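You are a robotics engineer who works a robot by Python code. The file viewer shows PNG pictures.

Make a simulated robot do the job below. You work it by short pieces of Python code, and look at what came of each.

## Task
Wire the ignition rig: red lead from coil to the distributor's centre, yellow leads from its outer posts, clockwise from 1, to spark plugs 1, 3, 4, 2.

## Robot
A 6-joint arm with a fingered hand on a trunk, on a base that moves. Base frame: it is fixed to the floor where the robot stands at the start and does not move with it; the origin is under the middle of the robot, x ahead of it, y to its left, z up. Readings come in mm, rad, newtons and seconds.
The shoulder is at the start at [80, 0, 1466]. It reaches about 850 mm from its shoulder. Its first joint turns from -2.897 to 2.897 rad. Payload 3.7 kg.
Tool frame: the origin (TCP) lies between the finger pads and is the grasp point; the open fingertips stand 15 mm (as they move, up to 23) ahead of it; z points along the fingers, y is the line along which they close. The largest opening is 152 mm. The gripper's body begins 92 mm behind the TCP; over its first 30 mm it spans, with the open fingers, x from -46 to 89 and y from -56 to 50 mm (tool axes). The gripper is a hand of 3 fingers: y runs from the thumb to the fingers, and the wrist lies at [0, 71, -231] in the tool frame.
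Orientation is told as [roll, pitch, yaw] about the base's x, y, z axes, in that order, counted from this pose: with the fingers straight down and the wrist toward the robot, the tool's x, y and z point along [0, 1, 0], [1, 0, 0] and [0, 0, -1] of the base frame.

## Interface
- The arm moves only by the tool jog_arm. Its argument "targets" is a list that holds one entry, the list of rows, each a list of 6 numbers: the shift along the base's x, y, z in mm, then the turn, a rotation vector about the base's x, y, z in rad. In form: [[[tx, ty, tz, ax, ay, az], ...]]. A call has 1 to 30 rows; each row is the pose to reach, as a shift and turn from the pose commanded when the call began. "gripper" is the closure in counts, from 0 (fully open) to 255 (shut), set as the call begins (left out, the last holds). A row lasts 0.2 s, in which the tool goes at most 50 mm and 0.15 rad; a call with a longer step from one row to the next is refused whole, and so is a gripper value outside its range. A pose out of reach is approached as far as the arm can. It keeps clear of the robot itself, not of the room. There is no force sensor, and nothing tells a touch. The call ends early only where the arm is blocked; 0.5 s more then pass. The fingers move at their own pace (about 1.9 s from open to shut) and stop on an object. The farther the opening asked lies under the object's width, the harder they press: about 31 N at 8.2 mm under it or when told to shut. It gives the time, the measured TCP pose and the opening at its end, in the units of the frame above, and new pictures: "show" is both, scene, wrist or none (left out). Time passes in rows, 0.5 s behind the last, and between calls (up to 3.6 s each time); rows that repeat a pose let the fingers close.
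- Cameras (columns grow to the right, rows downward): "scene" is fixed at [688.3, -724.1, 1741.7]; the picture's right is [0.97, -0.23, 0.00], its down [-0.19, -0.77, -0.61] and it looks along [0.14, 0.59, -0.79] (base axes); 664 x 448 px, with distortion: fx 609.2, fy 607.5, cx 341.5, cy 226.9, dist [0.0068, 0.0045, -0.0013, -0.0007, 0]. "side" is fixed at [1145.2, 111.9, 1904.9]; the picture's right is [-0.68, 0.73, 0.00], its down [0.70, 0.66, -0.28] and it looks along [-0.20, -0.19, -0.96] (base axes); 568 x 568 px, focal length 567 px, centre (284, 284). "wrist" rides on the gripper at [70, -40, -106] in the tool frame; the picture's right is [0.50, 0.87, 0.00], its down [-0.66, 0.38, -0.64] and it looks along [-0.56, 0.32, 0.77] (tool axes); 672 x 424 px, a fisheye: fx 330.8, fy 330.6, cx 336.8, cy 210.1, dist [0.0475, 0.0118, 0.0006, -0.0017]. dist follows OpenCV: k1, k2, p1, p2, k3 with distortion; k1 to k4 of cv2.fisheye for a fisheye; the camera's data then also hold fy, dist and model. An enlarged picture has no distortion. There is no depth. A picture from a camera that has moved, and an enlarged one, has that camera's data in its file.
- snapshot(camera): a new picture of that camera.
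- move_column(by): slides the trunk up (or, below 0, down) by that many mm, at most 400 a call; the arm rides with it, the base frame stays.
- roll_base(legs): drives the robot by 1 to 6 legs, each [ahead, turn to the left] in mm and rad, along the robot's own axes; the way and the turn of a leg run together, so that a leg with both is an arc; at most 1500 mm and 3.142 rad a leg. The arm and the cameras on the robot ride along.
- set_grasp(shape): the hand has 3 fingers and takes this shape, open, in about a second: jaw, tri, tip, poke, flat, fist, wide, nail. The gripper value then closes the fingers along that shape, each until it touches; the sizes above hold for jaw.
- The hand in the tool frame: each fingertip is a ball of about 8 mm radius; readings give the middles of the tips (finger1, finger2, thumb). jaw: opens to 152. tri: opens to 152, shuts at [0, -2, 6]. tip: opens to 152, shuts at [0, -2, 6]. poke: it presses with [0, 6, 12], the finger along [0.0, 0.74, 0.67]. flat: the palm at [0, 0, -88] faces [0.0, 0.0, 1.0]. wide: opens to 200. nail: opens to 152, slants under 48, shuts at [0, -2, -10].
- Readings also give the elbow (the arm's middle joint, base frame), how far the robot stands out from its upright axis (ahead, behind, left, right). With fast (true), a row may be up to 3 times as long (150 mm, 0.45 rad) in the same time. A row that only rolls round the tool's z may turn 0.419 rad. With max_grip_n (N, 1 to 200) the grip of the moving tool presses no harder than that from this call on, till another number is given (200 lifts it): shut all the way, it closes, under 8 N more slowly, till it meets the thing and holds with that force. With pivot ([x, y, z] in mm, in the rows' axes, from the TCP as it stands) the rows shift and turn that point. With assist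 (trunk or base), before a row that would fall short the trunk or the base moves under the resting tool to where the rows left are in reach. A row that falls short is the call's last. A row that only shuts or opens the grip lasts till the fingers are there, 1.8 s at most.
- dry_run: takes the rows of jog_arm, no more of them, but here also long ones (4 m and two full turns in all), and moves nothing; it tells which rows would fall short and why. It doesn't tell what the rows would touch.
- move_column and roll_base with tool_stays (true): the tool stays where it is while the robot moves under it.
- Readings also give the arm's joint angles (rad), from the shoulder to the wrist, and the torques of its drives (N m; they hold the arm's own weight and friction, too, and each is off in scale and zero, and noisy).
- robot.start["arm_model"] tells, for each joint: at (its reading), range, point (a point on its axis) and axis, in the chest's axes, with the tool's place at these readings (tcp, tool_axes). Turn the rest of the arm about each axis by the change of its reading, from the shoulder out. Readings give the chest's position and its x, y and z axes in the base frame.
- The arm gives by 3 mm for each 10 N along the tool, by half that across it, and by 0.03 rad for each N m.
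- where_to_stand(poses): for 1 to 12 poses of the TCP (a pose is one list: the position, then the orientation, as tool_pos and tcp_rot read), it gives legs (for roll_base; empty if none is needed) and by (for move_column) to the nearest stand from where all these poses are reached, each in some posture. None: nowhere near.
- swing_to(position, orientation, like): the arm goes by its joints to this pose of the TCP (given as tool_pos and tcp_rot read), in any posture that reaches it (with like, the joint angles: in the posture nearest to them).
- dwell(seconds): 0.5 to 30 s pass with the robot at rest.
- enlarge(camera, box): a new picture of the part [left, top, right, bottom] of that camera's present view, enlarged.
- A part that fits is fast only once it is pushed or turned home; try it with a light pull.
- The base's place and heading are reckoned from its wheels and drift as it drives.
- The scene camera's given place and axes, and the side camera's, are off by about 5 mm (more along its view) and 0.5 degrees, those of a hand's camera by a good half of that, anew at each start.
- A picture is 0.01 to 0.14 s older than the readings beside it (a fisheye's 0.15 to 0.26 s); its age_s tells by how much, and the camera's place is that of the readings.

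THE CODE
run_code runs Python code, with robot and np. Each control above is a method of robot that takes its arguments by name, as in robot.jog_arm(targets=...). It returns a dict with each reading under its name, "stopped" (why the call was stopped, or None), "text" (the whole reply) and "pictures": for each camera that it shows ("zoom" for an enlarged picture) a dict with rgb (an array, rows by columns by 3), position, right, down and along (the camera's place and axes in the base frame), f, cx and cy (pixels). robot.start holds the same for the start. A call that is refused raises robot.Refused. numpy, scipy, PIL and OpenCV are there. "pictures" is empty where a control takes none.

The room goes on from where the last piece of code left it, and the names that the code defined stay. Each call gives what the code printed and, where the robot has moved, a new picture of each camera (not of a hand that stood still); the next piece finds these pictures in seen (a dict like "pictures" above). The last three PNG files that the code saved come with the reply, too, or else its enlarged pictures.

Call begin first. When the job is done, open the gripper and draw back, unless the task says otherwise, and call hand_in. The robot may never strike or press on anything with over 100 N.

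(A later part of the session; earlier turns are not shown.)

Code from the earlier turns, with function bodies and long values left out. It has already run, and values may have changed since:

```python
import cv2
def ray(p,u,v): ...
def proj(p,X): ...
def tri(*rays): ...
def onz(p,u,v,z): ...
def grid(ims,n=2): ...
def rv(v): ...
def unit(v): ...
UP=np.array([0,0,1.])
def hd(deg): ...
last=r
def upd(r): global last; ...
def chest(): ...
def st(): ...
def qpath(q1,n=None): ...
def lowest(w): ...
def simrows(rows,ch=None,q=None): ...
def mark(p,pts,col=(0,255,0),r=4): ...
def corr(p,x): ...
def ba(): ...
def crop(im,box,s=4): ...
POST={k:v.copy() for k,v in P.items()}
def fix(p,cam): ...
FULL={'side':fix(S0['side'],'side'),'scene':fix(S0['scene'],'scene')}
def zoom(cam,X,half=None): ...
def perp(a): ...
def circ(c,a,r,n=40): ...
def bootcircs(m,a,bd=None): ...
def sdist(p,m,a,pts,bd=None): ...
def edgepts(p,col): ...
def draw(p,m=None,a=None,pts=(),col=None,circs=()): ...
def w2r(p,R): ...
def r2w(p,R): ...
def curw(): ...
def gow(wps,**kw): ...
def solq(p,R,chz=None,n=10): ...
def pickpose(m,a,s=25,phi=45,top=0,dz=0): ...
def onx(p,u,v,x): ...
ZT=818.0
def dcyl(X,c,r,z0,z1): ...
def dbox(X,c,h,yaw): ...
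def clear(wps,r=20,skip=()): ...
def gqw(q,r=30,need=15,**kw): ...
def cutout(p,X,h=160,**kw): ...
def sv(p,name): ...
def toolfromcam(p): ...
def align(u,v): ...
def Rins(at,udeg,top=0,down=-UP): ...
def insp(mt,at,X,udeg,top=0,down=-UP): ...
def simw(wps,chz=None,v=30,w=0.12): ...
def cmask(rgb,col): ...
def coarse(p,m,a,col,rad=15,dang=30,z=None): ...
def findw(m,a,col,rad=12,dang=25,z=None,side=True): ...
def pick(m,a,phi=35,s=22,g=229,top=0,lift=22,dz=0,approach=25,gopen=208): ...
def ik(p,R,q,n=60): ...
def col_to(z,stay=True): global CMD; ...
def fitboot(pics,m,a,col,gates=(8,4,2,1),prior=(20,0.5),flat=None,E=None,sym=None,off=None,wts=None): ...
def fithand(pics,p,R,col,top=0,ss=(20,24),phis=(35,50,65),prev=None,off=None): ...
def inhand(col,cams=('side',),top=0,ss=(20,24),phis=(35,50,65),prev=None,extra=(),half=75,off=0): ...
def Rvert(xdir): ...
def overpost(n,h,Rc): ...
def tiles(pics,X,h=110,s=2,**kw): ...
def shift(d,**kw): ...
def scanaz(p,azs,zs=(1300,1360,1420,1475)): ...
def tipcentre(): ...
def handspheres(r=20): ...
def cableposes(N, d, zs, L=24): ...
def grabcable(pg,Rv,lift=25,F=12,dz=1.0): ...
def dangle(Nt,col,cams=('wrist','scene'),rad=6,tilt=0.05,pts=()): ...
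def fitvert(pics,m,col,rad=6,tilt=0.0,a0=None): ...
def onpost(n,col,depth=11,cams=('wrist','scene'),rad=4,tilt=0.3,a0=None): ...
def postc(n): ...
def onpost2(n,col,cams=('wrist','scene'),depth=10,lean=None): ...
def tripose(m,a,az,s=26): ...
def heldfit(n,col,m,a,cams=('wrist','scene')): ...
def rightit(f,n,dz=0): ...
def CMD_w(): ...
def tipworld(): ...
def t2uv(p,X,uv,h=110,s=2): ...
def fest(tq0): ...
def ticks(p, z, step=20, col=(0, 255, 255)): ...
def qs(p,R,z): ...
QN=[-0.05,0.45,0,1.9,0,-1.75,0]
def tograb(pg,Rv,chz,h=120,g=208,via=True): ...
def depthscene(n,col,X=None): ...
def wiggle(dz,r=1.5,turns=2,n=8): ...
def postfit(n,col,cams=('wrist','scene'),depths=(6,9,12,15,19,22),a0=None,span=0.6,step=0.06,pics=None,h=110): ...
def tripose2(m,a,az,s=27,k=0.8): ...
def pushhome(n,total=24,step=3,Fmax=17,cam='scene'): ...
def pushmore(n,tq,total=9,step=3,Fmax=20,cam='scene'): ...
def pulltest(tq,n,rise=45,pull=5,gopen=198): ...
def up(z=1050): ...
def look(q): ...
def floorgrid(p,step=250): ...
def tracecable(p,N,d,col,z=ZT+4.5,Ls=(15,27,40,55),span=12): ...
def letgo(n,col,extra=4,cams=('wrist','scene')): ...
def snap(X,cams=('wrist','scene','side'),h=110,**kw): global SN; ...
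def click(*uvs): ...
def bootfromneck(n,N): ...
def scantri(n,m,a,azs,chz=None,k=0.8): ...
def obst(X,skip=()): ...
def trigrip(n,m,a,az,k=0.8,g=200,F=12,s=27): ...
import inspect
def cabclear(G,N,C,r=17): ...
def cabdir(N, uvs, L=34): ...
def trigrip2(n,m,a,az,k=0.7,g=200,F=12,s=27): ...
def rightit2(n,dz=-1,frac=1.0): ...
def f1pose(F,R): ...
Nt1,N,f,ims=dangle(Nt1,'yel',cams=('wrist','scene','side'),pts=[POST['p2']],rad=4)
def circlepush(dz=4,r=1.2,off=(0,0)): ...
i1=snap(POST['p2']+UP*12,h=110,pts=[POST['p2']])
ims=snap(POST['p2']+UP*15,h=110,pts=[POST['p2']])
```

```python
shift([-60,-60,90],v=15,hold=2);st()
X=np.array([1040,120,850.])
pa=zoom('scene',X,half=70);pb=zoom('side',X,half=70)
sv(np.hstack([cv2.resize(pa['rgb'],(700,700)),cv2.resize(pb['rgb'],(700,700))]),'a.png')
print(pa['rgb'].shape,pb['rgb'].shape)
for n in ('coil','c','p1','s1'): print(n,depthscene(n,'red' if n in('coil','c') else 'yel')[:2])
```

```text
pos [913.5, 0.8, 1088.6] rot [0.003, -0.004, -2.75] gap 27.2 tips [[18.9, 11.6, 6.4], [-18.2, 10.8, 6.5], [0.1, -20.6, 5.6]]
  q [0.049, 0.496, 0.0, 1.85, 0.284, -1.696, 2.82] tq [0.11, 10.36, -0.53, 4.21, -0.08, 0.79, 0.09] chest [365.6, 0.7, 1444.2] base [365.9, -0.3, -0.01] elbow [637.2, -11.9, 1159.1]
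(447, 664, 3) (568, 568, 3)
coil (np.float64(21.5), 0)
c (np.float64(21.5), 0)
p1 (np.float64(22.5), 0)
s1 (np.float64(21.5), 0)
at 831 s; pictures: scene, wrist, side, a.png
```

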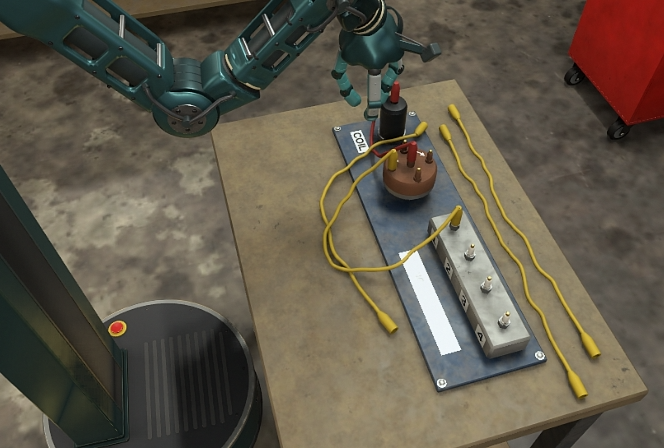

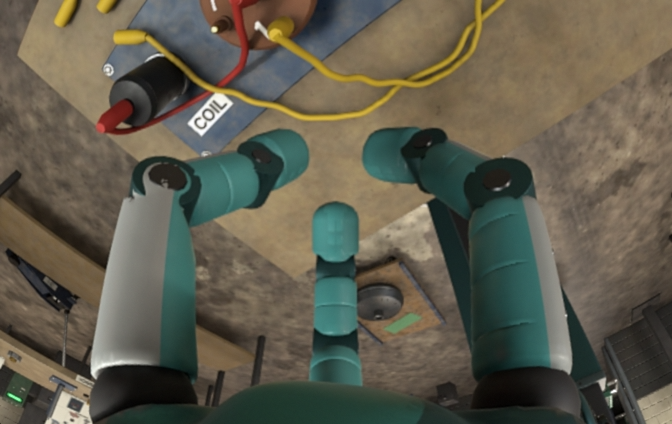

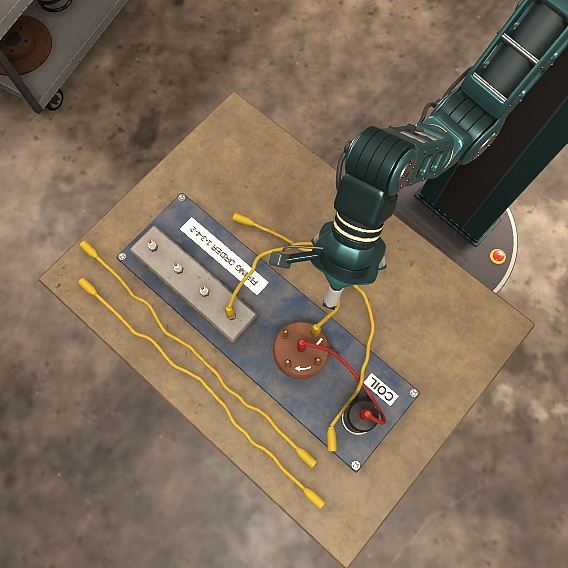

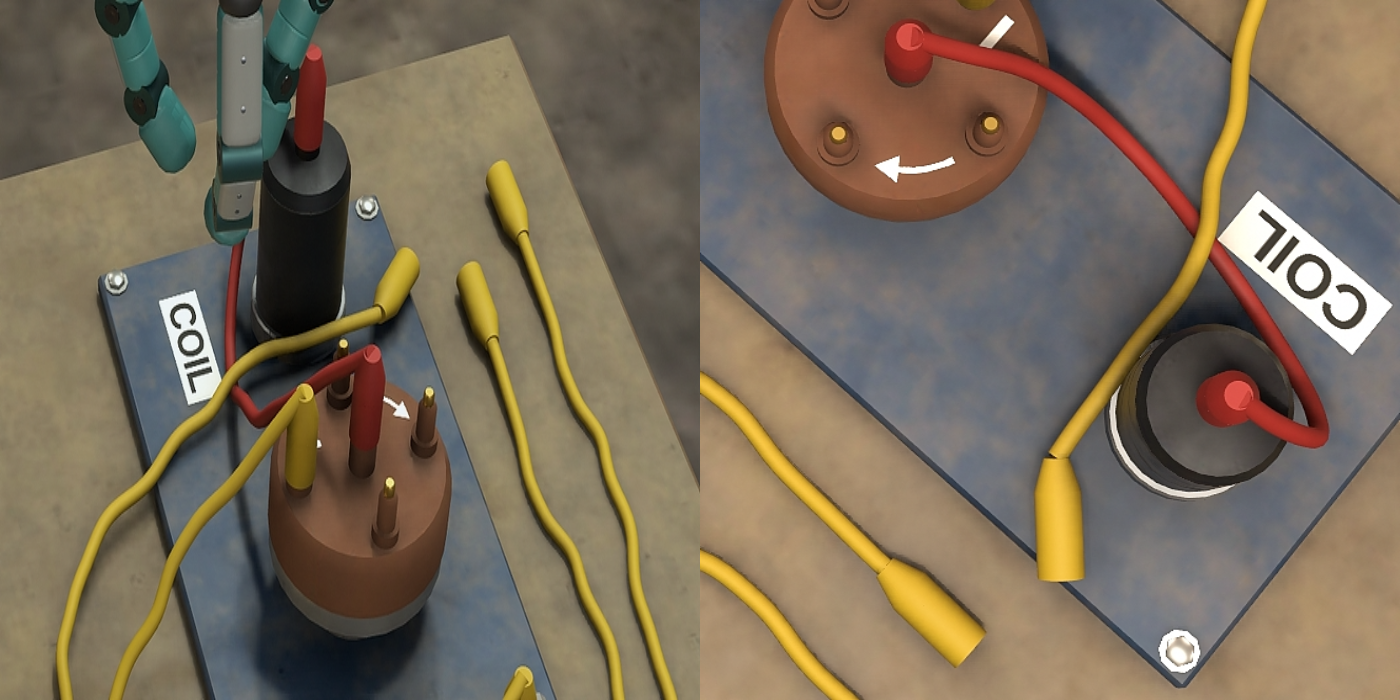

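```python
n='p2'
for caz in (195,205):
  a_=-unit(hd(caz)*np.sin(0.42)+UP*np.cos(0.42));m_=POST[n]-UP*8;N_=m_-a_*41.5;C_=N_+34*(hd(caz)*0.77-UP*0.64)
  for az in (262,268,284,290):
    for s in (27,32):
      G=tripose2(m_,a_,az,s=s,k=0.8)
      out=[]
      for tl in (0,0.15,0.3):
          Re=align(-UP,-unit(UP+hd(100)*np.tan(tl)))@Rvert(hd(az));E=(POST[n]+UP*(s-22+3),Re);out.append(clear([E],15,skip=(n,))[0])
      print(caz,az,s,'cable',cabclear(G,N_,C_),'grip',clear([(G[0]-a_*20,G[1]),G],21,skip=(n,))[:2],'end',out,qs(*G,1430))
```

```text
195 262 27 cable -0.7 grip [(-8.7, 'p1'), (10.8, 'c')] end [(3.3, 'p1'), (5.7, 'c'), (7.0, 'c')] [(0.2, -2.8)]
195 262 32 cable -1.6 grip [(-5.9, 'p1'), (12.1, 'c')] end [(4.6, 'c'), (6.3, 'c'), (7.0, 'c')] [(0.19, -2.81)]
195 268 27 cable 1.1 grip [(-8.5, 'p1'), (8.5, 'c')] end [(1.2, 'c'), (3.3, 'c'), (5.1, 'c')] [(0.03, -2.97)]
195 268 32 cable -0.1 grip [(-6.4, 'p1'), (9.9, 'c')] end [(2.2, 'c'), (4.1, 'c'), (5.1, 'c')] [(0.03, -2.97)]
195 284 27 cable 5.4 grip [(-4.1, 'p1'), (2.5, 'c')] end [(-6.7, 'c'), (-3.0, 'c'), (0.1, 'c')] [(0.16, 2.85)]
195 284 32 cable 3.4 grip [(-2.6, 'p1'), (3.8, 'c')] end [(-4.4, 'c'), (-2.0, 'c'), (1.1, 'c')] [(0.15, 2.85)]
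195 290 27 cable 4.4 grip [(-1.1, 'p1'), (-0.1, 'c')] end [(-10.4, 'c'), (-5.5, 'c'), (-1.2, 'c')] [(0.32, 2.68)]
195 290 32 cable 2.6 grip [(-0.0, 'p1'), (1.7, 'c')] end [(-6.4, 'c'), (-4.1, 'c'), (-0.7, 'c')] [(0.31, 2.69)]
205 262 27 cable -4.1 grip [(-10.3, 'p1'), (9.4, 'c')] end [(3.3, 'p1'), (5.7, 'c'), (7.0, 'c')] [(0.15, -2.85)]
205 262 32 cable -4.3 grip [(-8.1, 'p1'), (10.5, 'c')] end [(4.6, 'c'), (6.3, 'c'), (7.0, 'c')] [(0.15, -2.85)]
205 268 27 cable -2.0 grip [(-9.8, 'p1'), (7.1, 'c')] end [(1.2, 'c'), (3.3, 'c'), (5.1, 'c')] []
205 268 32 cable -2.7 grip [(-8.1, 'p1'), (8.2, 'c')] end [(2.2, 'c'), (4.1, 'c'), (5.1, 'c')] []
205 284 27 cable 2.9 grip [(-4.4, 'p1'), (1.0, 'c')] end [(-6.7, 'c'), (-3.0, 'c'), (0.1, 'c')] []
205 284 32 cable 1.3 grip [(-3.0, 'p1'), (2.1, 'c')] end [(-4.4, 'c'), (-2.0, 'c'), (1.1, 'c')] []
205 290 27 cable 4.4 grip [(-1.7, 'c'), (-1.0, 'p1')] end [(-10.4, 'c'), (-5.5, 'c'), (-1.2, 'c')] [(0.35, 2.65)]
205 290 32 cable 2.6 grip [(-0.2, 'p1'), (-0.1, 'c')] end [(-6.4, 'c'), (-4.1, 'c'), (-0.7, 'c')] [(0.34, 2.66)]
at 831 s; pictures: none, as the robot has not moved
```

```python
from scipy import ndimage as ndi
def cable3d(pA,pB,uvs,col='yel',zr=(819,960)):
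    MA=ndi.distance_transform_edt(cmask(pA['rgb'],col));MB=ndi.distance_transform_edt(cmask(pB['rgb'],col));out=[]
    for u,v in uvs:
        u,v=int(u),int(v);w=MA[max(v-6,0):v+7,max(u-6,0):u+7];j=np.unravel_index(w.argmax(),w.shape);u2,v2=max(u-6,0)+j[1]+.5,max(v-6,0)+j[0]+.5
        zs=np.arange(zr[0],zr[1],0.5);P=np.array([onz(pA,u2,v2,z) for z in zs]);q=proj(pB,P)
        val=ndi.map_coordinates(MB,[q[:,1]-.5,q[:,0]-.5],order=1)
        lab,nl=ndi.label(val>1);c=[]
        for l in range(1,nl+1):
            s=lab==l;c.append((P[s]*val[s,None]).sum(0)/val[s].sum())
        out.append(c)
    return out
s=568/700
pts=[(1075-700,430),(1120-700,372),(1170-700,305),(1205-700,235),(1218-700,175),(1238-700,110),(1250-700,20)]
for uv,c in zip(pts,cable3d(pb,pa,[(u*s,v*s) for u,v in pts])): print(uv,[x.round(1) for x in c])
```

```text
(375, 430) [array([1052.3,  144.2,  841.7]), array([1052.7,  144.1,  846. ])]
(420, 372) [array([1029.2,  142.4,  841.3])]
(470, 305) [array([993.5, 139.6, 843.8])]
(505, 235) [array([967. , 132.5, 841.5])]
(518, 175) [array([950.9, 121.5, 837.7])]
(538, 110) [array([918.8, 109. , 823.5]), array([920.8, 109. , 832.8])]
(550, 20) [array([890.7,  91. , 829.9])]
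at 831 s; pictures: none, as the robot has not moved
```

```python
pc=zoom('scene',np.array([850,40,822.]))
P0=np.array([890.7,91,822.])
tr=tracecable(pc,P0,hd(215),'yel',z=822,Ls=(15,30,45,60,75,90,105,120));print(tr)
sv(draw(pc,pts=list(tr)),'a.png')
d=unit(tr[6]-tr[4]);pt=tr[5];print(np.degrees(np.arctan2(d[1],d[0]))%360)
CP=cableposes(pt,d,ZT,L=0)
for ex,(pp,RR) in CP.items(): print(ex,np.degrees(np.arctan2(RR[1,0],RR[0,0])).round()%360,qs(pp,RR,1440),qs(np.array([730,-90,845.]),RR,1440))
```

```text
[[890.7    91.    822.   ]
 [874.254  88.335 822.   ]
 [861.047  76.065 822.   ]
 [853.716  61.917 822.   ]
 [845.594  49.232 822.   ]
 [838.559  35.925 822.   ]
 [833.537  21.613 822.   ]
 [832.345   6.134 822.   ]
 [832.315  -8.908 822.   ]]
246.4162614179668
0 66.0 [(0.11, 0.43)] []
-60 6.0 [(0.4, 1.35)] [(0.04, 1.09)]
60 126.0 [(0.1, -0.47)] []
120 186.0 [(0.43, -1.38)] [(0.51, -1.74)]
180 246.0 [(0.61, -2.39)] [(0.03, -2.97)]
240 306.0 [(0.66, 2.34)] [(0.65, 1.93)]
at 831 s; pictures: a.png
```

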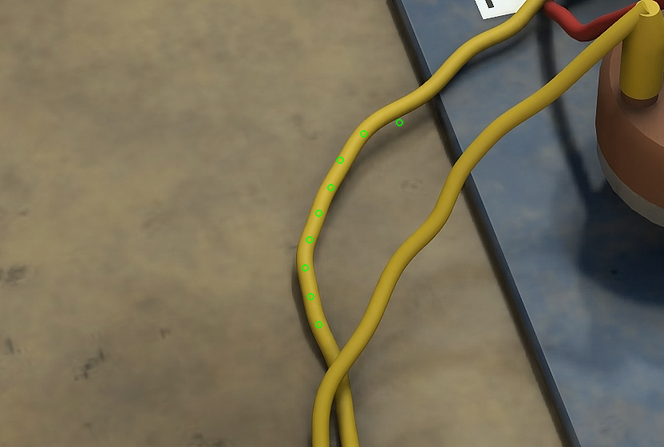

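```python
d=unit(tr[5]-tr[3]);pt=tr[4]
pg,Rv=cableposes(pt,d,ZT,L=0)[240]
gow([(pg+UP*150,Rv),(pg+UP*35,Rv)],v=20,hold=3,gripper=205);st()
pw=zoom('wrist',pt)
tr2=tracecable(pw,tr[2],hd(240),'yel',z=822,Ls=(15,30,45,60));print(tr2)
sv(draw(pw,pts=list(tr2)),'a.png')
```

```text
pos [846.3, 49.2, 866.3] rot [-0.001, 0.001, -2.628] gap 30.9 tips [[20.1, 11.6, 5.3], [-20.6, 11.8, 5.3], [-0.1, -22.6, 5.1]]
  q [-0.058, 0.119, 0.0, 1.538, 0.344, -1.042, 2.594] tq [0.2, 7.33, -0.54, 5.05, 0.08, 0.86, 0.03] chest [365.6, 0.8, 1444.2] base [365.9, -0.3, -0.01] elbow [523.6, 3.7, 1108.2]
[[861.047  76.065 822.   ]
 [853.655  63.012 822.   ]
 [845.394  50.452 822.   ]
 [837.986  37.371 822.   ]
 [830.594  24.318 822.   ]]
at 834 s; pictures: scene, wrist, side, a.png
```

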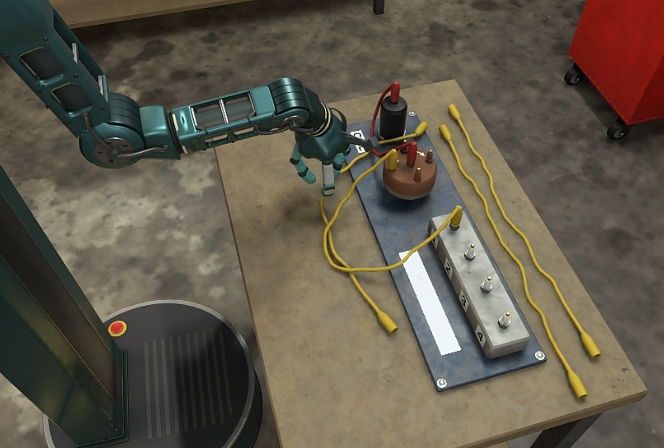

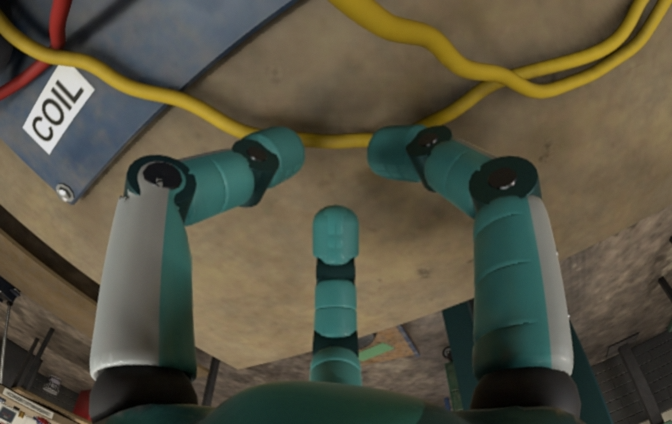

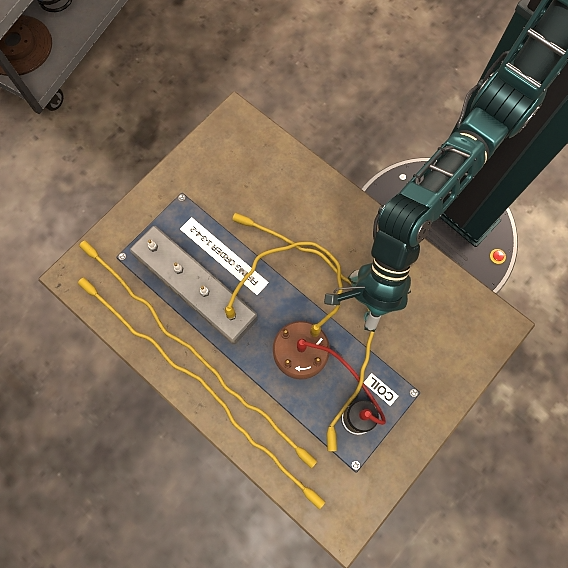

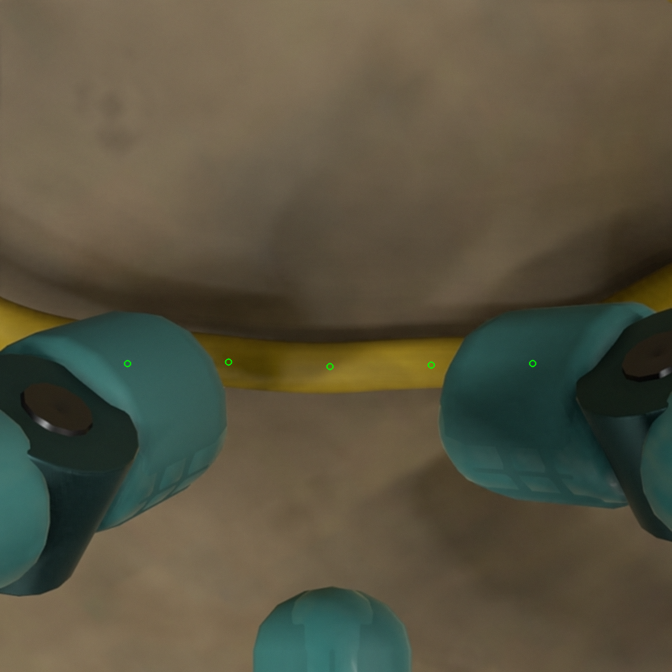

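```python
wp=[(np.array([790,20,850.]),Rvert(hd(303))),(np.array([745,-25,848.]),Rvert(hd(312))),(np.array([725,-85,846.]),Rvert(hd(322)))]
print(simw([(pg+UP*12,Rv)]+wp))
grabcable(pg,Rv,lift=14,dz=1.5)
gow(wp[:2],v=8,hold=2,usecmd=True);st()
a1=zoom('side',np.array([880,0,850.]),half=150)['rgb']
sv(a1,'a.png')
```

```text
((True, 0.45676645059735543, array([ 0.525, -0.068,  0.   ,  1.678,  0.692, -1.52 ,  1.693])), [(12.0, 'table'), (24.6, 'p1'), (31.6, 'plate')])
pos [848.0, 48.6, 835.8] rot [0.0, 0.004, -2.627] gap 29.9 tips [[20.1, 11.6, 5.3], [-20.6, 11.8, 5.3], [0.1, -21.6, 6.2]]
  q [-0.054, 0.134, 0.0, 1.398, 0.379, -0.922, 2.532] tq [0.26, 5.2, -0.87, 3.82, -0.32, 0.42, -0.1] chest [365.2, 1.1, 1444.3] base [365.9, -0.3, -0.01] elbow [525.4, 4.1, 1112.7]
pos [848.3, 49.4, 836.1] rot [0.0, 0.004, -2.629] gap 0.5 tips [[7.8, 5.5, 6.7], [-9.8, 6.1, 7.5], [0.0, -10.9, 6.4]]
  q [-0.054, 0.136, 0.0, 1.401, 0.375, -0.927, 2.538] tq [0.22, 5.06, -0.51, 2.92, -0.56, 0.15, -0.06] chest [365.9, 0.1, 1443.7] base [365.9, -0.3, -0.01] elbow [523.8, 2.3, 1111.8]
pos [847.4, 49.1, 845.5] rot [-0.001, 0.001, -2.627] gap 0.4 tips [[5.2, 2.9, 5.8], [-9.7, 6.2, 6.5], [-0.4, -6.6, 4.8]]
  q [-0.054, 0.126, 0.0, 1.45, 0.363, -0.967, 2.557] tq [-0.02, 7.4, -0.45, 4.66, 0.04, 0.83, 0.12] chest [365.2, 0.7, 1444.2] base [365.9, -0.3, -0.01] elbow [522.8, 1.1, 1111.3]
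pos [744.5, -23.0, 849.2] rot [-0.002, 0.005, -2.408] gap 0.3 tips [[5.2, 2.9, 5.8], [-9.4, 5.1, 7.3], [-0.1, -4.4, 4.3]]
  q [0.267, -0.124, 0.0, 1.742, 0.614, -1.26, 2.046] tq [-0.29, 4.86, -0.67, 4.72, 0.16, 0.61, 0.14] chest [365.0, 0.8, 1444.2] base [365.9, -0.3, -0.01] elbow [439.2, -2.0, 1100.4]
at 844 s; pictures: scene, wrist, side, a.png
```

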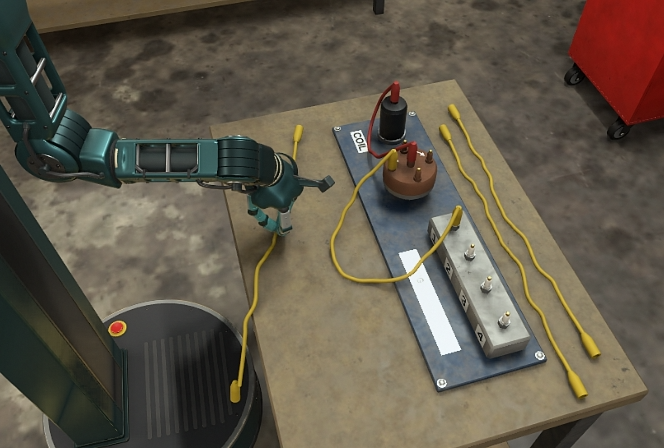

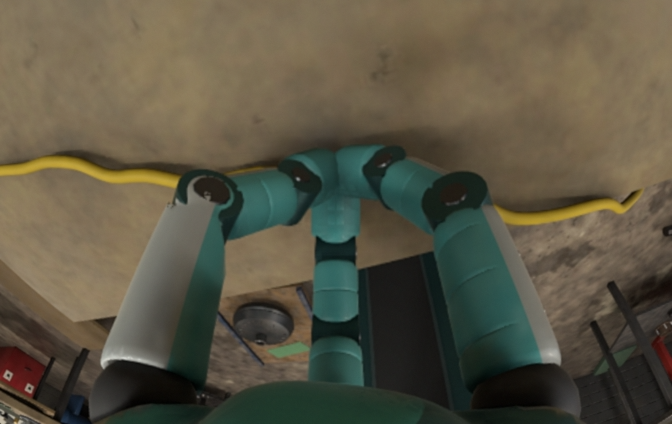

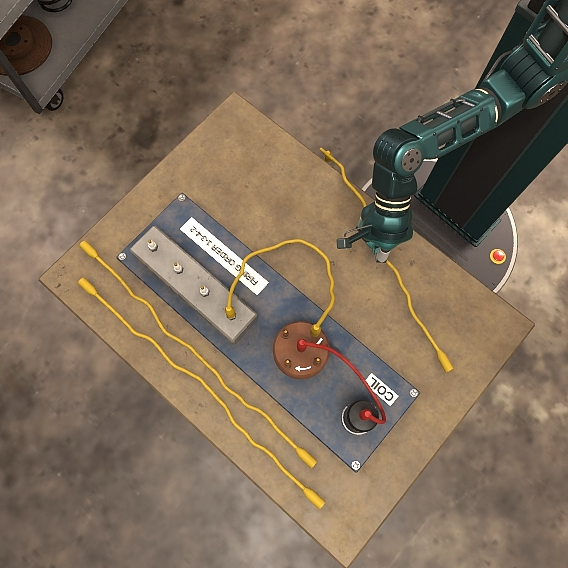

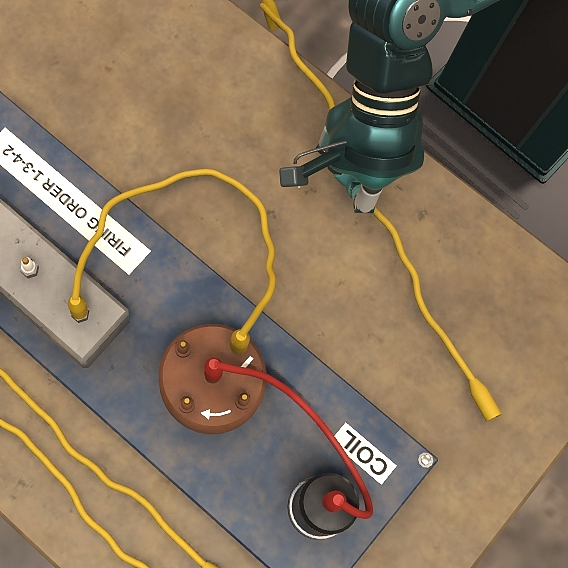

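```python
wp=[(np.array([765,10,900.]),Rvert(hd(320))),(np.array([780,50,930.]),Rvert(hd(345)))]
print(simw(wp))
gow(wp,v=6,w=0.06,hold=4,usecmd=True);st()
```

```text
((True, 0.3034807249899185, array([ 0.045,  0.07 ,  0.   ,  1.841,  0.688, -1.704,  1.944])), [(33.1, 'table'), (110.3, 'p1'), (130.0, 'cap')])
pos [780.0, 50.0, 929.8] rot [0.002, 0.001, -1.836] gap 0.5 tips [[5.2, 3.3, 4.6], [-9.4, 5.1, 7.3], [-0.1, -4.4, 4.3]]
  q [0.044, 0.065, 0.0, 1.843, 0.688, -1.698, 1.944] tq [-0.02, 6.24, -0.68, 4.75, 0.35, 0.54, 0.05] chest [365.3, 0.8, 1444.2] base [365.9, -0.3, -0.01] elbow [502.9, -4.7, 1105.4]
at 853 s; pictures: scene, wrist, side
```

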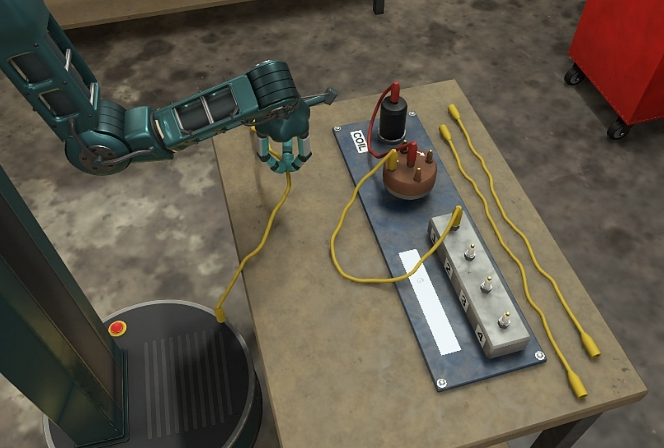

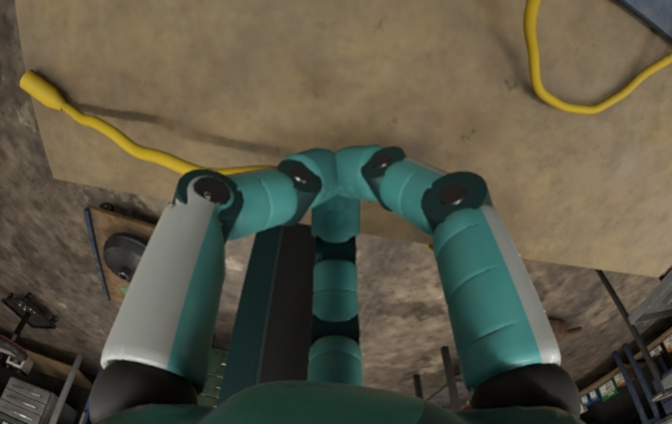

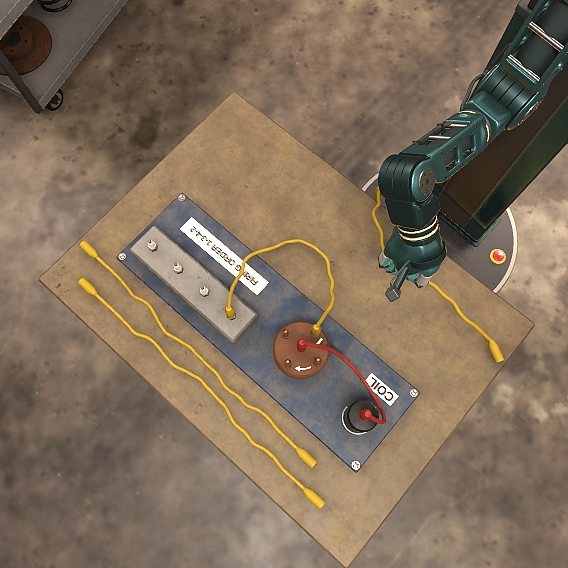

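```python
print(last['trunk travel left (down, up)'])
for tl in (0,0.3,0.5):
    for P in ([820,0,1230.],[790,-250,1220.],[790,-250,1150.]):
        for az in (315,335):
            R_=rv(np.array([0,-tl,0]))@Rvert(hd(az));print(tl,P,az,qs(np.array(P),R_,1478))
```

```text
[-804.0, 36.0]
0 [820, 0, 1230.0] 315 []
0 [820, 0, 1230.0] 335 []
0 [790, -250, 1220.0] 315 []
0 [790, -250, 1220.0] 335 []
0 [790, -250, 1150.0] 315 []
0 [790, -250, 1150.0] 335 []
0.3 [820, 0, 1230.0] 315 []
0.3 [820, 0, 1230.0] 335 []
0.3 [790, -250, 1220.0] 315 []
0.3 [790, -250, 1220.0] 335 []
0.3 [790, -250, 1150.0] 315 [(0.0, 2.05)]
0.3 [790, -250, 1150.0] 335 []
0.5 [820, 0, 1230.0] 315 []
0.5 [820, 0, 1230.0] 335 []
0.5 [790, -250, 1220.0] 315 [(0.05, 2.16)]
0.5 [790, -250, 1220.0] 335 []
0.5 [790, -250, 1150.0] 315 [(0.13, 1.92)]
0.5 [790, -250, 1150.0] 335 []
at 853 s; pictures: none, as the robot has not moved
```

```python
def tR(az,tl,taz=0):
    # vertical tool of azimuth az, fingers swung by tl toward azimuth taz
    return rv(np.cross(-UP,hd(taz))*tl)@Rvert(hd(az))
print(tR(315,0.5)[:,2])
wp=[(np.array([810,20,1000.]),tR(325,0.2)),(np.array([850,-40,1120.]),tR(320,0.6)),(np.array([860,-80,1230.]),tR(320,0.95))]
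print(simw(wp,1475))
wp2=[(np.array([830,-150,1230.]),tR(320,0.95)),(np.array([800,-130,1130.]),tR(320,0.75)),(np.array([780,-90,1000.]),tR(325,0.35)),(np.array([765,-50,900.]),tR(330,0.0))]
print(simw(wp+wp2,1475))
```

```text
[ 0.479  0.    -0.878]
((True, 0.12520736527481757, array([ 0.577,  0.068,  0.   ,  2.44 ,  1.126, -1.395,  1.897])), [(113.4, 'table'), (136.3, 'p1'), (146.6, 'plate')])
((True, 0.12520736527481757, array([ 0.36 ,  0.018,  0.   ,  1.671,  0.689, -1.565,  1.763])), [(67.0, 'table'), (123.7, 'p1'), (139.3, 'plate')])
at 853 s; pictures: none, as the robot has not moved
```

```python
col_to(1475,stay=True)
gow(wp,v=12,w=0.06,hold=4);upd(robot.dwell(seconds=2));st()
```

```text
pos [861.9, -81.1, 1230.5] rot [0.82, 0.553, -2.019] gap 0.5 tips [[5.2, 3.3, 4.6], [-9.4, 5.1, 7.3], [-0.1, -4.4, 4.3]]
  q [0.579, 0.079, 0.0, 2.44, 1.133, -1.405, 1.906] tq [0.13, 6.18, -0.64, 4.23, 0.35, 1.52, -0.11] chest [366.8, -0.1, 1471.6] base [365.9, -0.3, -0.01] elbow [496.6, -35.0, 1137.2]
at 864 s; pictures: scene, wrist, side
```

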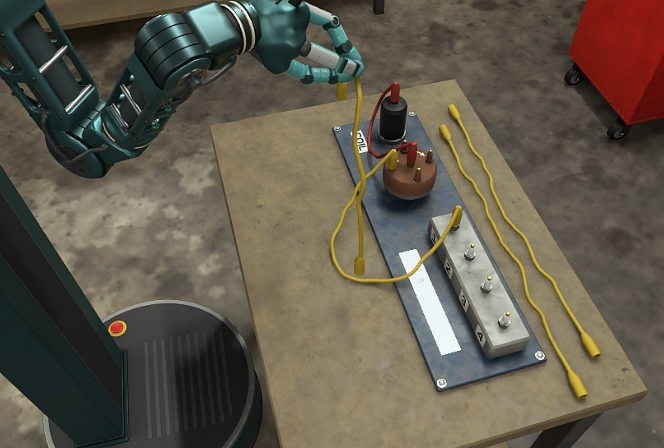

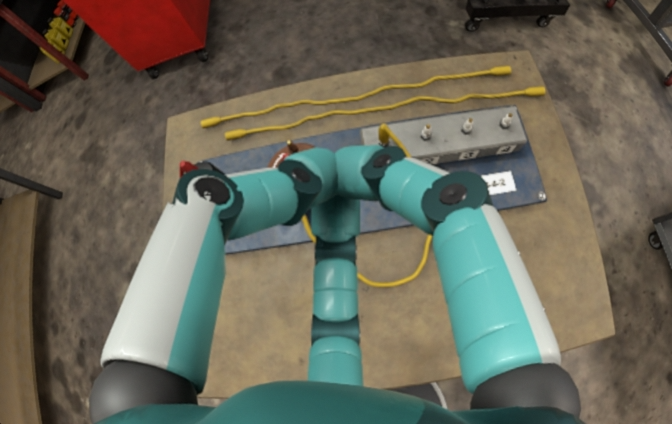

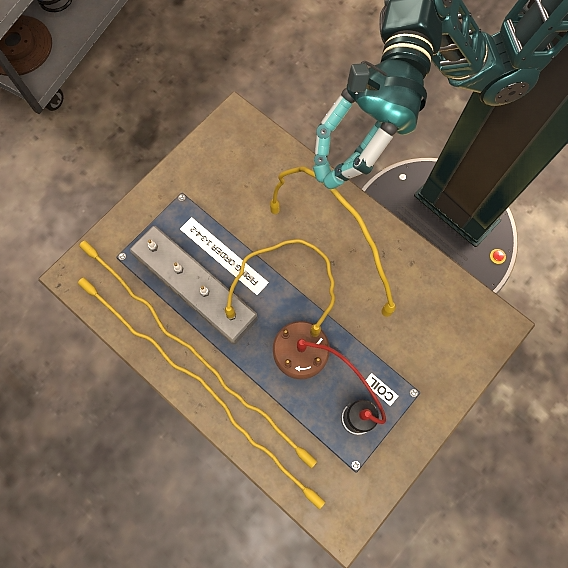

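```python
print('B',tri(ray(FULL['scene'],359,268),ray(FULL['side'],275,208)))
print('A',tri(ray(FULL['scene'],341,92),ray(FULL['side'],388,311)))
```

```text
B (array([ 848.016, -201.086,  919.829]), [0.2, 0.2])
A (array([ 889.339,   86.911, 1040.513]), [0.5, 0.5])
at 864 s; pictures: none, as the robot has not moved
```

```python
wp2=[(np.array([800,-190,1225.]),tR(320,0.95)),(np.array([790,-190,1140.]),tR(320,0.78)),(np.array([785,-120,1060.]),tR(322,0.55)),(np.array([780,-70,1025.]),tR(324,0.42))]
wp3=[(np.array([778,-105,975.]),tR(326,0.25)),(np.array([775,-85,900.]),tR(328,0.0))]
print(simw(wp2+wp3))
gow(wp2,v=10,w=0.06,hold=2,usecmd=True)
a1=zoom('side',np.array([780,-100,850.]),half=200)['rgb']
gow(wp3,v=8,w=0.06,hold=3,usecmd=True);st()
sv(a1,'a.png')
```

```text
((True, 0.13478217132015935, array([ 0.448,  0.074,  0.   ,  1.617,  0.694, -1.6  ,  1.724])), [(67.0, 'table'), (131.2, 'plate'), (136.7, 'p1')])
pos [773.8, -85.2, 900.5] rot [0.001, 0.003, -2.127] gap 0.4 tips [[5.2, 3.3, 4.6], [-9.4, 5.1, 7.3], [-0.1, -4.4, 4.3]]
  q [0.449, 0.077, 0.0, 1.613, 0.698, -1.6, 1.721] tq [0.07, 6.03, -0.61, 5.08, 0.39, 0.38, 0.03] chest [366.6, -0.1, 1471.6] base [365.9, -0.3, -0.01] elbow [499.4, -30.8, 1135.7]
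at 881 s; pictures: scene, wrist, side, a.png
```

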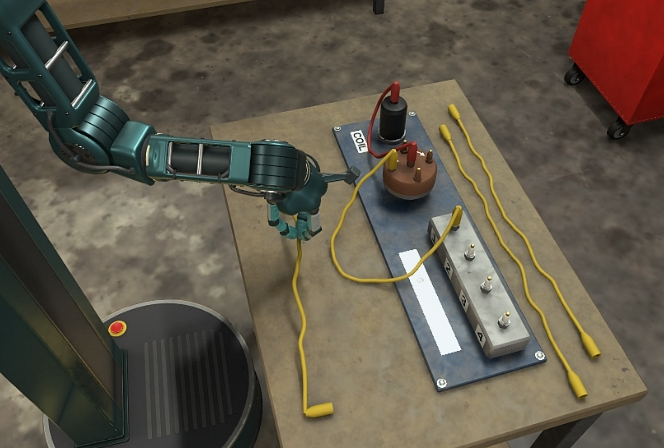

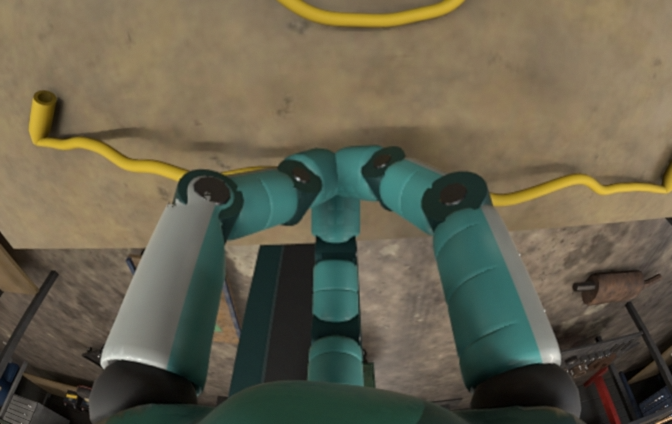

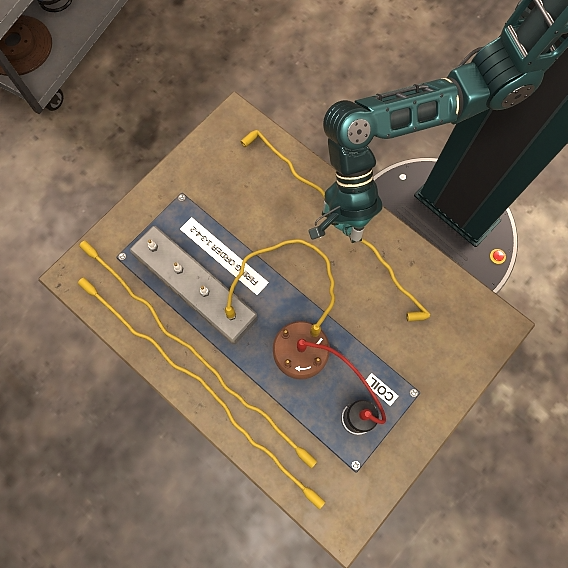

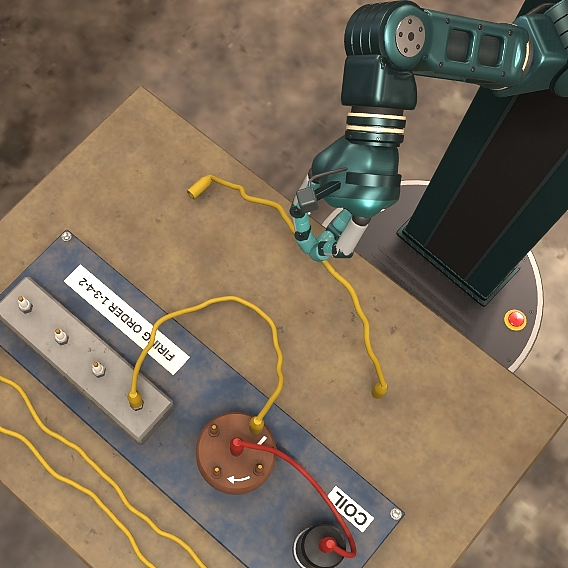

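```python
R_=Rvert(hd(329))
gow([(np.array([775,-65,842.]),R_),(np.array([775,-110,838.]),R_)],v=7,hold=3,usecmd=True);st()
shift([0,0,0],gripper=205,hold=4);shift([0,0,40],v=8,hold=1)
gow([(np.array([760,-60,1000.]),R_)],v=20,hold=2)
```

```text
pos [775.2, -109.3, 837.9] rot [-0.001, 0.002, -2.111] gap 0.5 tips [[5.2, 3.3, 4.6], [-9.4, 5.1, 7.3], [-0.1, -4.4, 4.3]]
  q [0.511, 0.145, 0.0, 1.286, 0.707, -1.454, 1.492] tq [-0.06, 6.48, -0.35, 4.6, 0.29, 0.25, 0.09] chest [366.8, -0.0, 1471.6] base [365.9, -0.3, -0.01] elbow [519.0, -41.9, 1139.6]
at 890 s; pictures: scene, wrist, side
```

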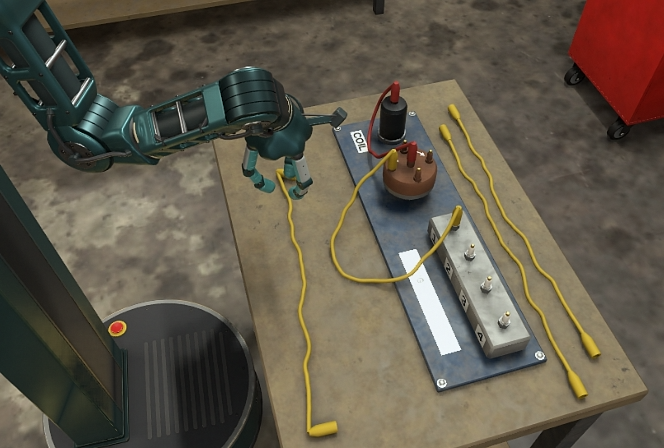

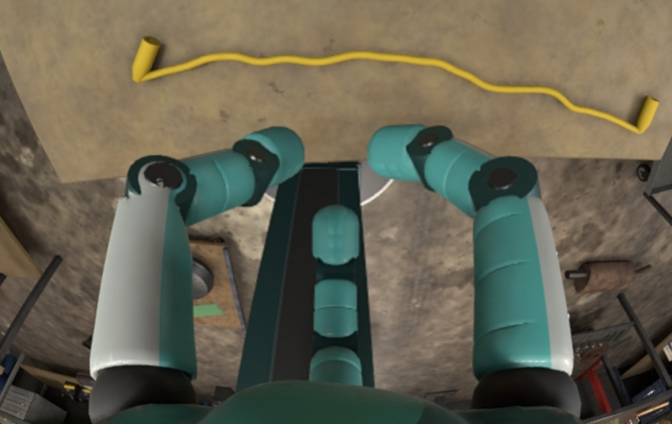

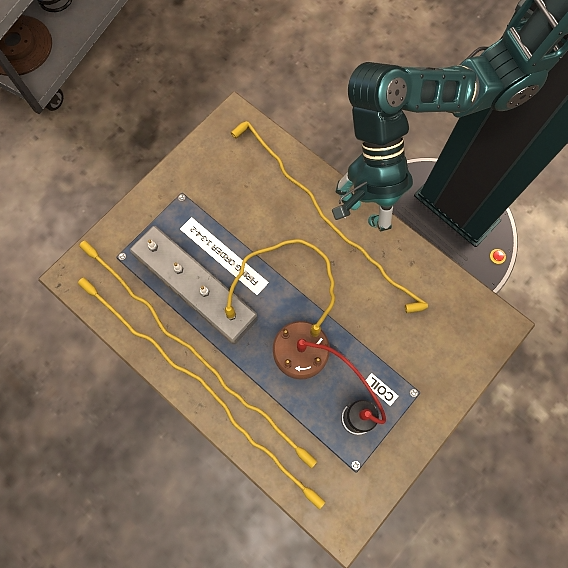

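```python
pw=fix(robot.snapshot(camera='wrist')['pictures']['wrist'],'wrist')
for nm,uv,z in (('dolly',(225,245),100),('dolly2',(240,328),100),('muffler',(600,275),60),('bench',(40,280),150),('cart',(650,170),100)):
    print(nm,onz(pw,*uv,z).round())
for nm,uv in (('cab wheel',(572,84)),('cab wheel2',(617,138)),('bench leg',(378,12)),('bench',(60,28)),('far floor',(660,300)),('far floor',(660,440))): print(nm,onz(FULL['scene'],*uv,0).round())
for uv in ((0,0),(0,568),(568,568),(568,0),(55,105)): print(uv,onz(FULL['side'],*uv,0).round())
print({k:v for k,v in last.items() if k not in('pictures','text')})
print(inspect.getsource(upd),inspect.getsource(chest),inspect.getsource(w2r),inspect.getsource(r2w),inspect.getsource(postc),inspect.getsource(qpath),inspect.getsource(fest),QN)
```

```text
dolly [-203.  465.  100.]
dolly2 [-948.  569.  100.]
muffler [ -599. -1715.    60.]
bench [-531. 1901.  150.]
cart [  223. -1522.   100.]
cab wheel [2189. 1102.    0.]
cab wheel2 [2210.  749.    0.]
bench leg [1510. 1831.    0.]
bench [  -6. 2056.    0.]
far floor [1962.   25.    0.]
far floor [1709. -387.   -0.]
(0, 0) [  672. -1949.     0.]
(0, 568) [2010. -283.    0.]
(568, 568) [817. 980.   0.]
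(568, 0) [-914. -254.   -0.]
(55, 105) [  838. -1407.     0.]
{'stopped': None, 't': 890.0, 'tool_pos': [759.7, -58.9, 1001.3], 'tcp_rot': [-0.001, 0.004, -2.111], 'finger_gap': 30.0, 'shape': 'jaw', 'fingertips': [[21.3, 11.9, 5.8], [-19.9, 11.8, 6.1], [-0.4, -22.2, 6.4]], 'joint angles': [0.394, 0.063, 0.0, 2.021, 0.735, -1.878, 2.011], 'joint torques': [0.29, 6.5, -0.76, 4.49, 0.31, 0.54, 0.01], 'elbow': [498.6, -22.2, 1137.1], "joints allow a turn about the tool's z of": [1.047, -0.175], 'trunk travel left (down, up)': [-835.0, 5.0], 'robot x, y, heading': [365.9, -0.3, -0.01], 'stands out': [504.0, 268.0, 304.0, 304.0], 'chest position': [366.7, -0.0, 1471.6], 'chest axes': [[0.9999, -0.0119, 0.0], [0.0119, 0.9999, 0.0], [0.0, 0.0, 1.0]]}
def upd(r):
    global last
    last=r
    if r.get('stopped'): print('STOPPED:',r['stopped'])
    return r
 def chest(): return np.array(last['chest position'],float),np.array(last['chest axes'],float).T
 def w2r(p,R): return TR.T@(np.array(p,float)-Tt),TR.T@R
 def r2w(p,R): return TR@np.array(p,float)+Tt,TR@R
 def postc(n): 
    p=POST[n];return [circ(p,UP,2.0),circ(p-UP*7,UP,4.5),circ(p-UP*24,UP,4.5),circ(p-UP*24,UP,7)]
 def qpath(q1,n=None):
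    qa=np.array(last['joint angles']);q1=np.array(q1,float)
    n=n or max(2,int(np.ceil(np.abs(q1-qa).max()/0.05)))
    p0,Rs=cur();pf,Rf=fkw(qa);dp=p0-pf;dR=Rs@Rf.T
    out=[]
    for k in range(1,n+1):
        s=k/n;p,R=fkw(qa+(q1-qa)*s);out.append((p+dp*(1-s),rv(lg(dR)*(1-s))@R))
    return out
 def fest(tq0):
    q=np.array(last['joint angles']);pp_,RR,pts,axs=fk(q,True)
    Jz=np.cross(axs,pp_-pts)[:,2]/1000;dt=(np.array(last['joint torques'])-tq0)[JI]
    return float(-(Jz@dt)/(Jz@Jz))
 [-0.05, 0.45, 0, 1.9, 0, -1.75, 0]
at 890 s; pictures: none, as the robot has not moved
```

```python
gow([(np.array([790,0,1060.]),Rvert(hd(305)))],v=20,hold=1);st()
r=upd(robot.roll_base(legs=[[-130,0],[0,np.pi/2+0.012],[850,0],[0,-np.pi/2],[1000,0]]));CMD=None;st()
```

```text
pos [791.1, -1.0, 1058.5] rot [-0.001, -0.009, -2.533] gap 30.0 tips [[21.3, 11.9, 5.8], [-19.9, 11.8, 6.1], [-0.4, -22.2, 6.4]]
  q [0.126, 0.12, 0.0, 2.197, 0.456, -1.756, 2.611] tq [0.4, 6.13, -0.48, 4.62, 0.17, 0.92, 0.0] chest [366.8, -0.0, 1471.6] base [365.9, -0.3, -0.01] elbow [521.8, -12.0, 1137.9]
pos [1618.6, 833.2, 1058.4] rot [0.002, -0.006, -2.541] gap 30.0 tips [[21.3, 11.9, 5.8], [-19.9, 11.8, 6.1], [-0.4, -22.2, 6.4]]
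  q [0.126, 0.117, 0.0, 2.199, 0.457, -1.752, 2.608] tq [0.05, 6.15, -0.6, 4.71, 0.1, 0.92, 0.05] chest [1194.8, 838.8, 1471.4] base [1194.6, 838.7, -0.027] elbow [1346.8, 826.5, 1135.8]
at 910 s; pictures: scene, wrist, side
```

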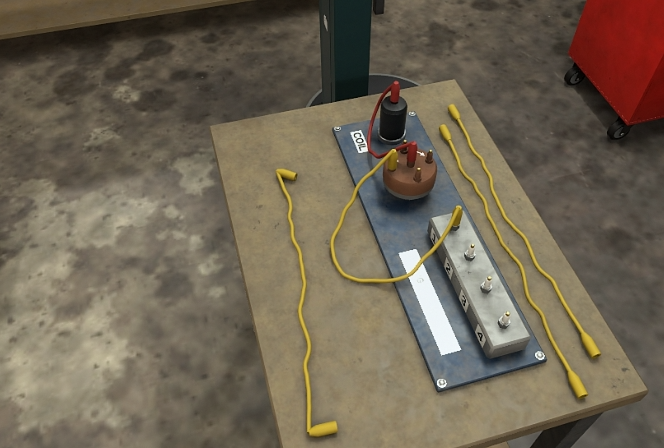

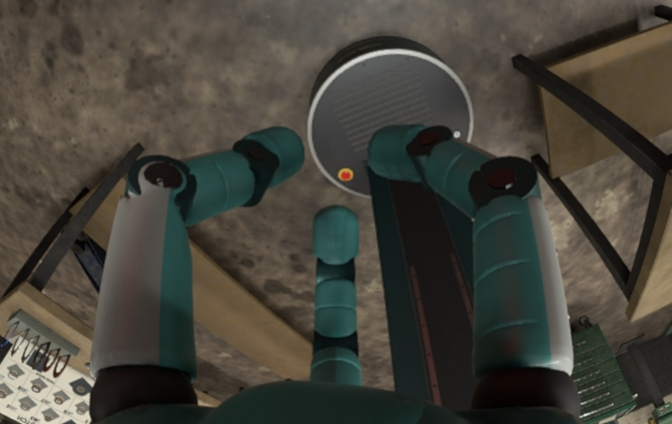

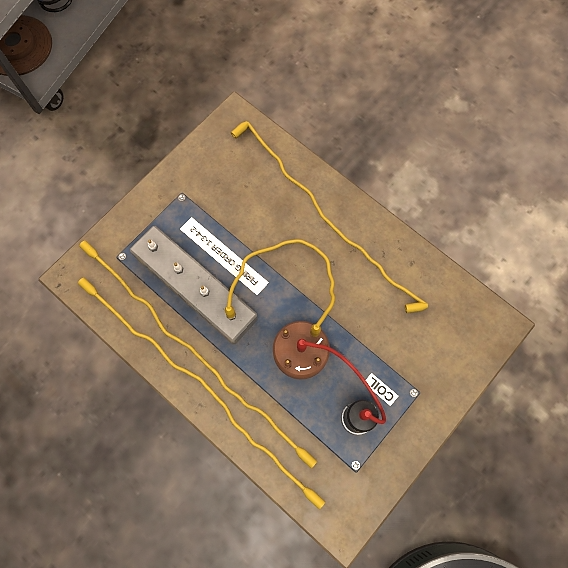

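```python
r=upd(robot.roll_base(legs=[[250,0],[345,-np.pi/2+0.027],[400,0]]));CMD=None;st()
```

```text
pos [1618.4, -220.3, 1057.2] rot [-0.001, -0.007, 2.137] gap 30.0 tips [[21.3, 11.9, 5.8], [-19.9, 11.8, 6.1], [-0.4, -22.2, 6.4]]
  q [0.126, 0.117, 0.0, 2.201, 0.457, -1.751, 2.608] tq [-0.14, 6.69, -0.74, 4.49, 0.07, 0.8, 0.08] chest [1639.0, 203.5, 1472.4] base [1637.4, 204.2, -1.628] elbow [1622.0, 52.2, 1138.6]
at 918 s; pictures: scene, wrist, side
```

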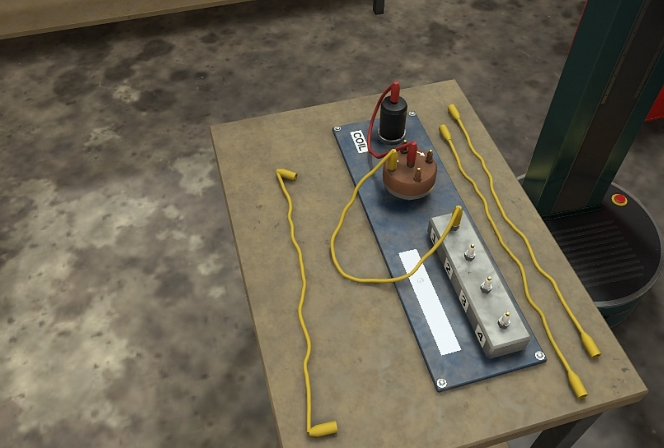

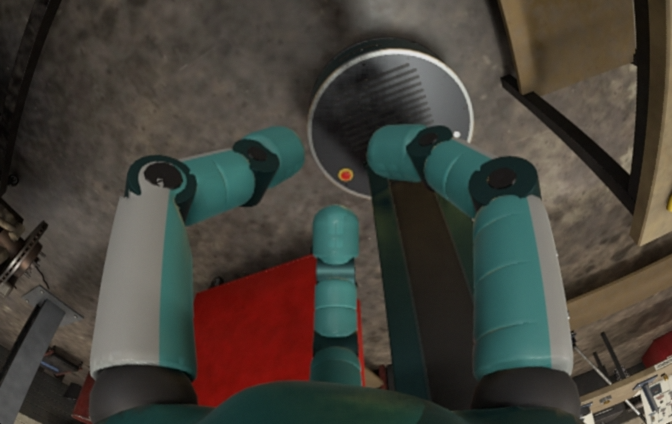

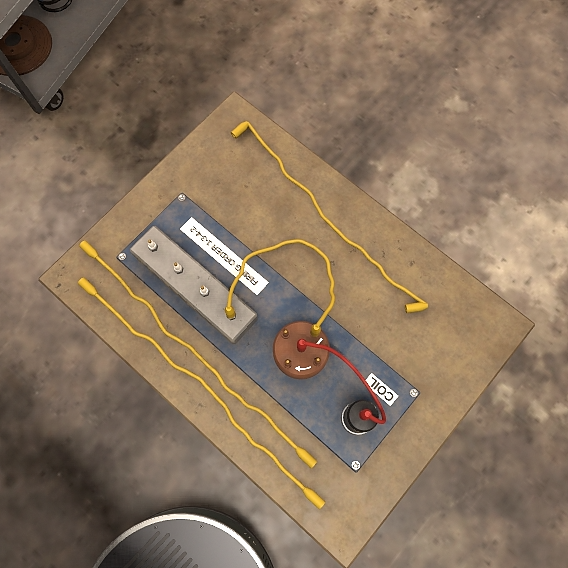

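```python
def circfit(P):
    P=np.array(P)[:,:2];A=2*(P[1:]-P[0]);b=(P[1:]**2).sum(1)-(P[0]**2).sum();c=np.linalg.lstsq(A,b,rcond=None)[0];return c.round(),np.linalg.norm(P-c,axis=1).mean().round()
for z in (200,250,300):
    print(z,circfit([onz(FULL['side'],*uv,z) for uv in ((365,187),(420,159),(516,250),(495,291))]),circfit([onz(FULL['side'],*uv,z) for uv in ((100,566),(135,529),(185,516),(235,530),(268,566))]))
```

```text
200 (array([345.,  -0.]), np.float64(265.0)) (array([1671.,  217.]), np.float64(269.0))
250 (array([368.,   3.]), np.float64(258.0)) (array([1655.,  214.]), np.float64(261.0))
300 (array([392.,   6.]), np.float64(250.0)) (array([1640.,  211.]), np.float64(253.0))
at 918 s; pictures: none, as the robot has not moved
```

```python
r=upd(robot.roll_base(legs=[[0,0.057],[350,0],[0,-np.pi/2+0.02],[80,0]]));CMD=None;st()
```

```text
pos [1133.9, -133.9, 1057.7] rot [0.0, -0.008, 0.584] gap 30.0 tips [[21.3, 11.9, 5.8], [-19.9, 11.8, 6.1], [-0.4, -22.2, 6.4]]
  q [0.126, 0.117, 0.0, 2.197, 0.456, -1.751, 2.608] tq [-0.12, 6.35, -0.78, 4.43, 0.08, 0.78, 0.1] chest [1557.9, -147.5, 1471.6] base [1559.2, -146.2, 3.105] elbow [1405.0, -130.1, 1136.5]
at 926 s; pictures: scene, wrist, side
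```

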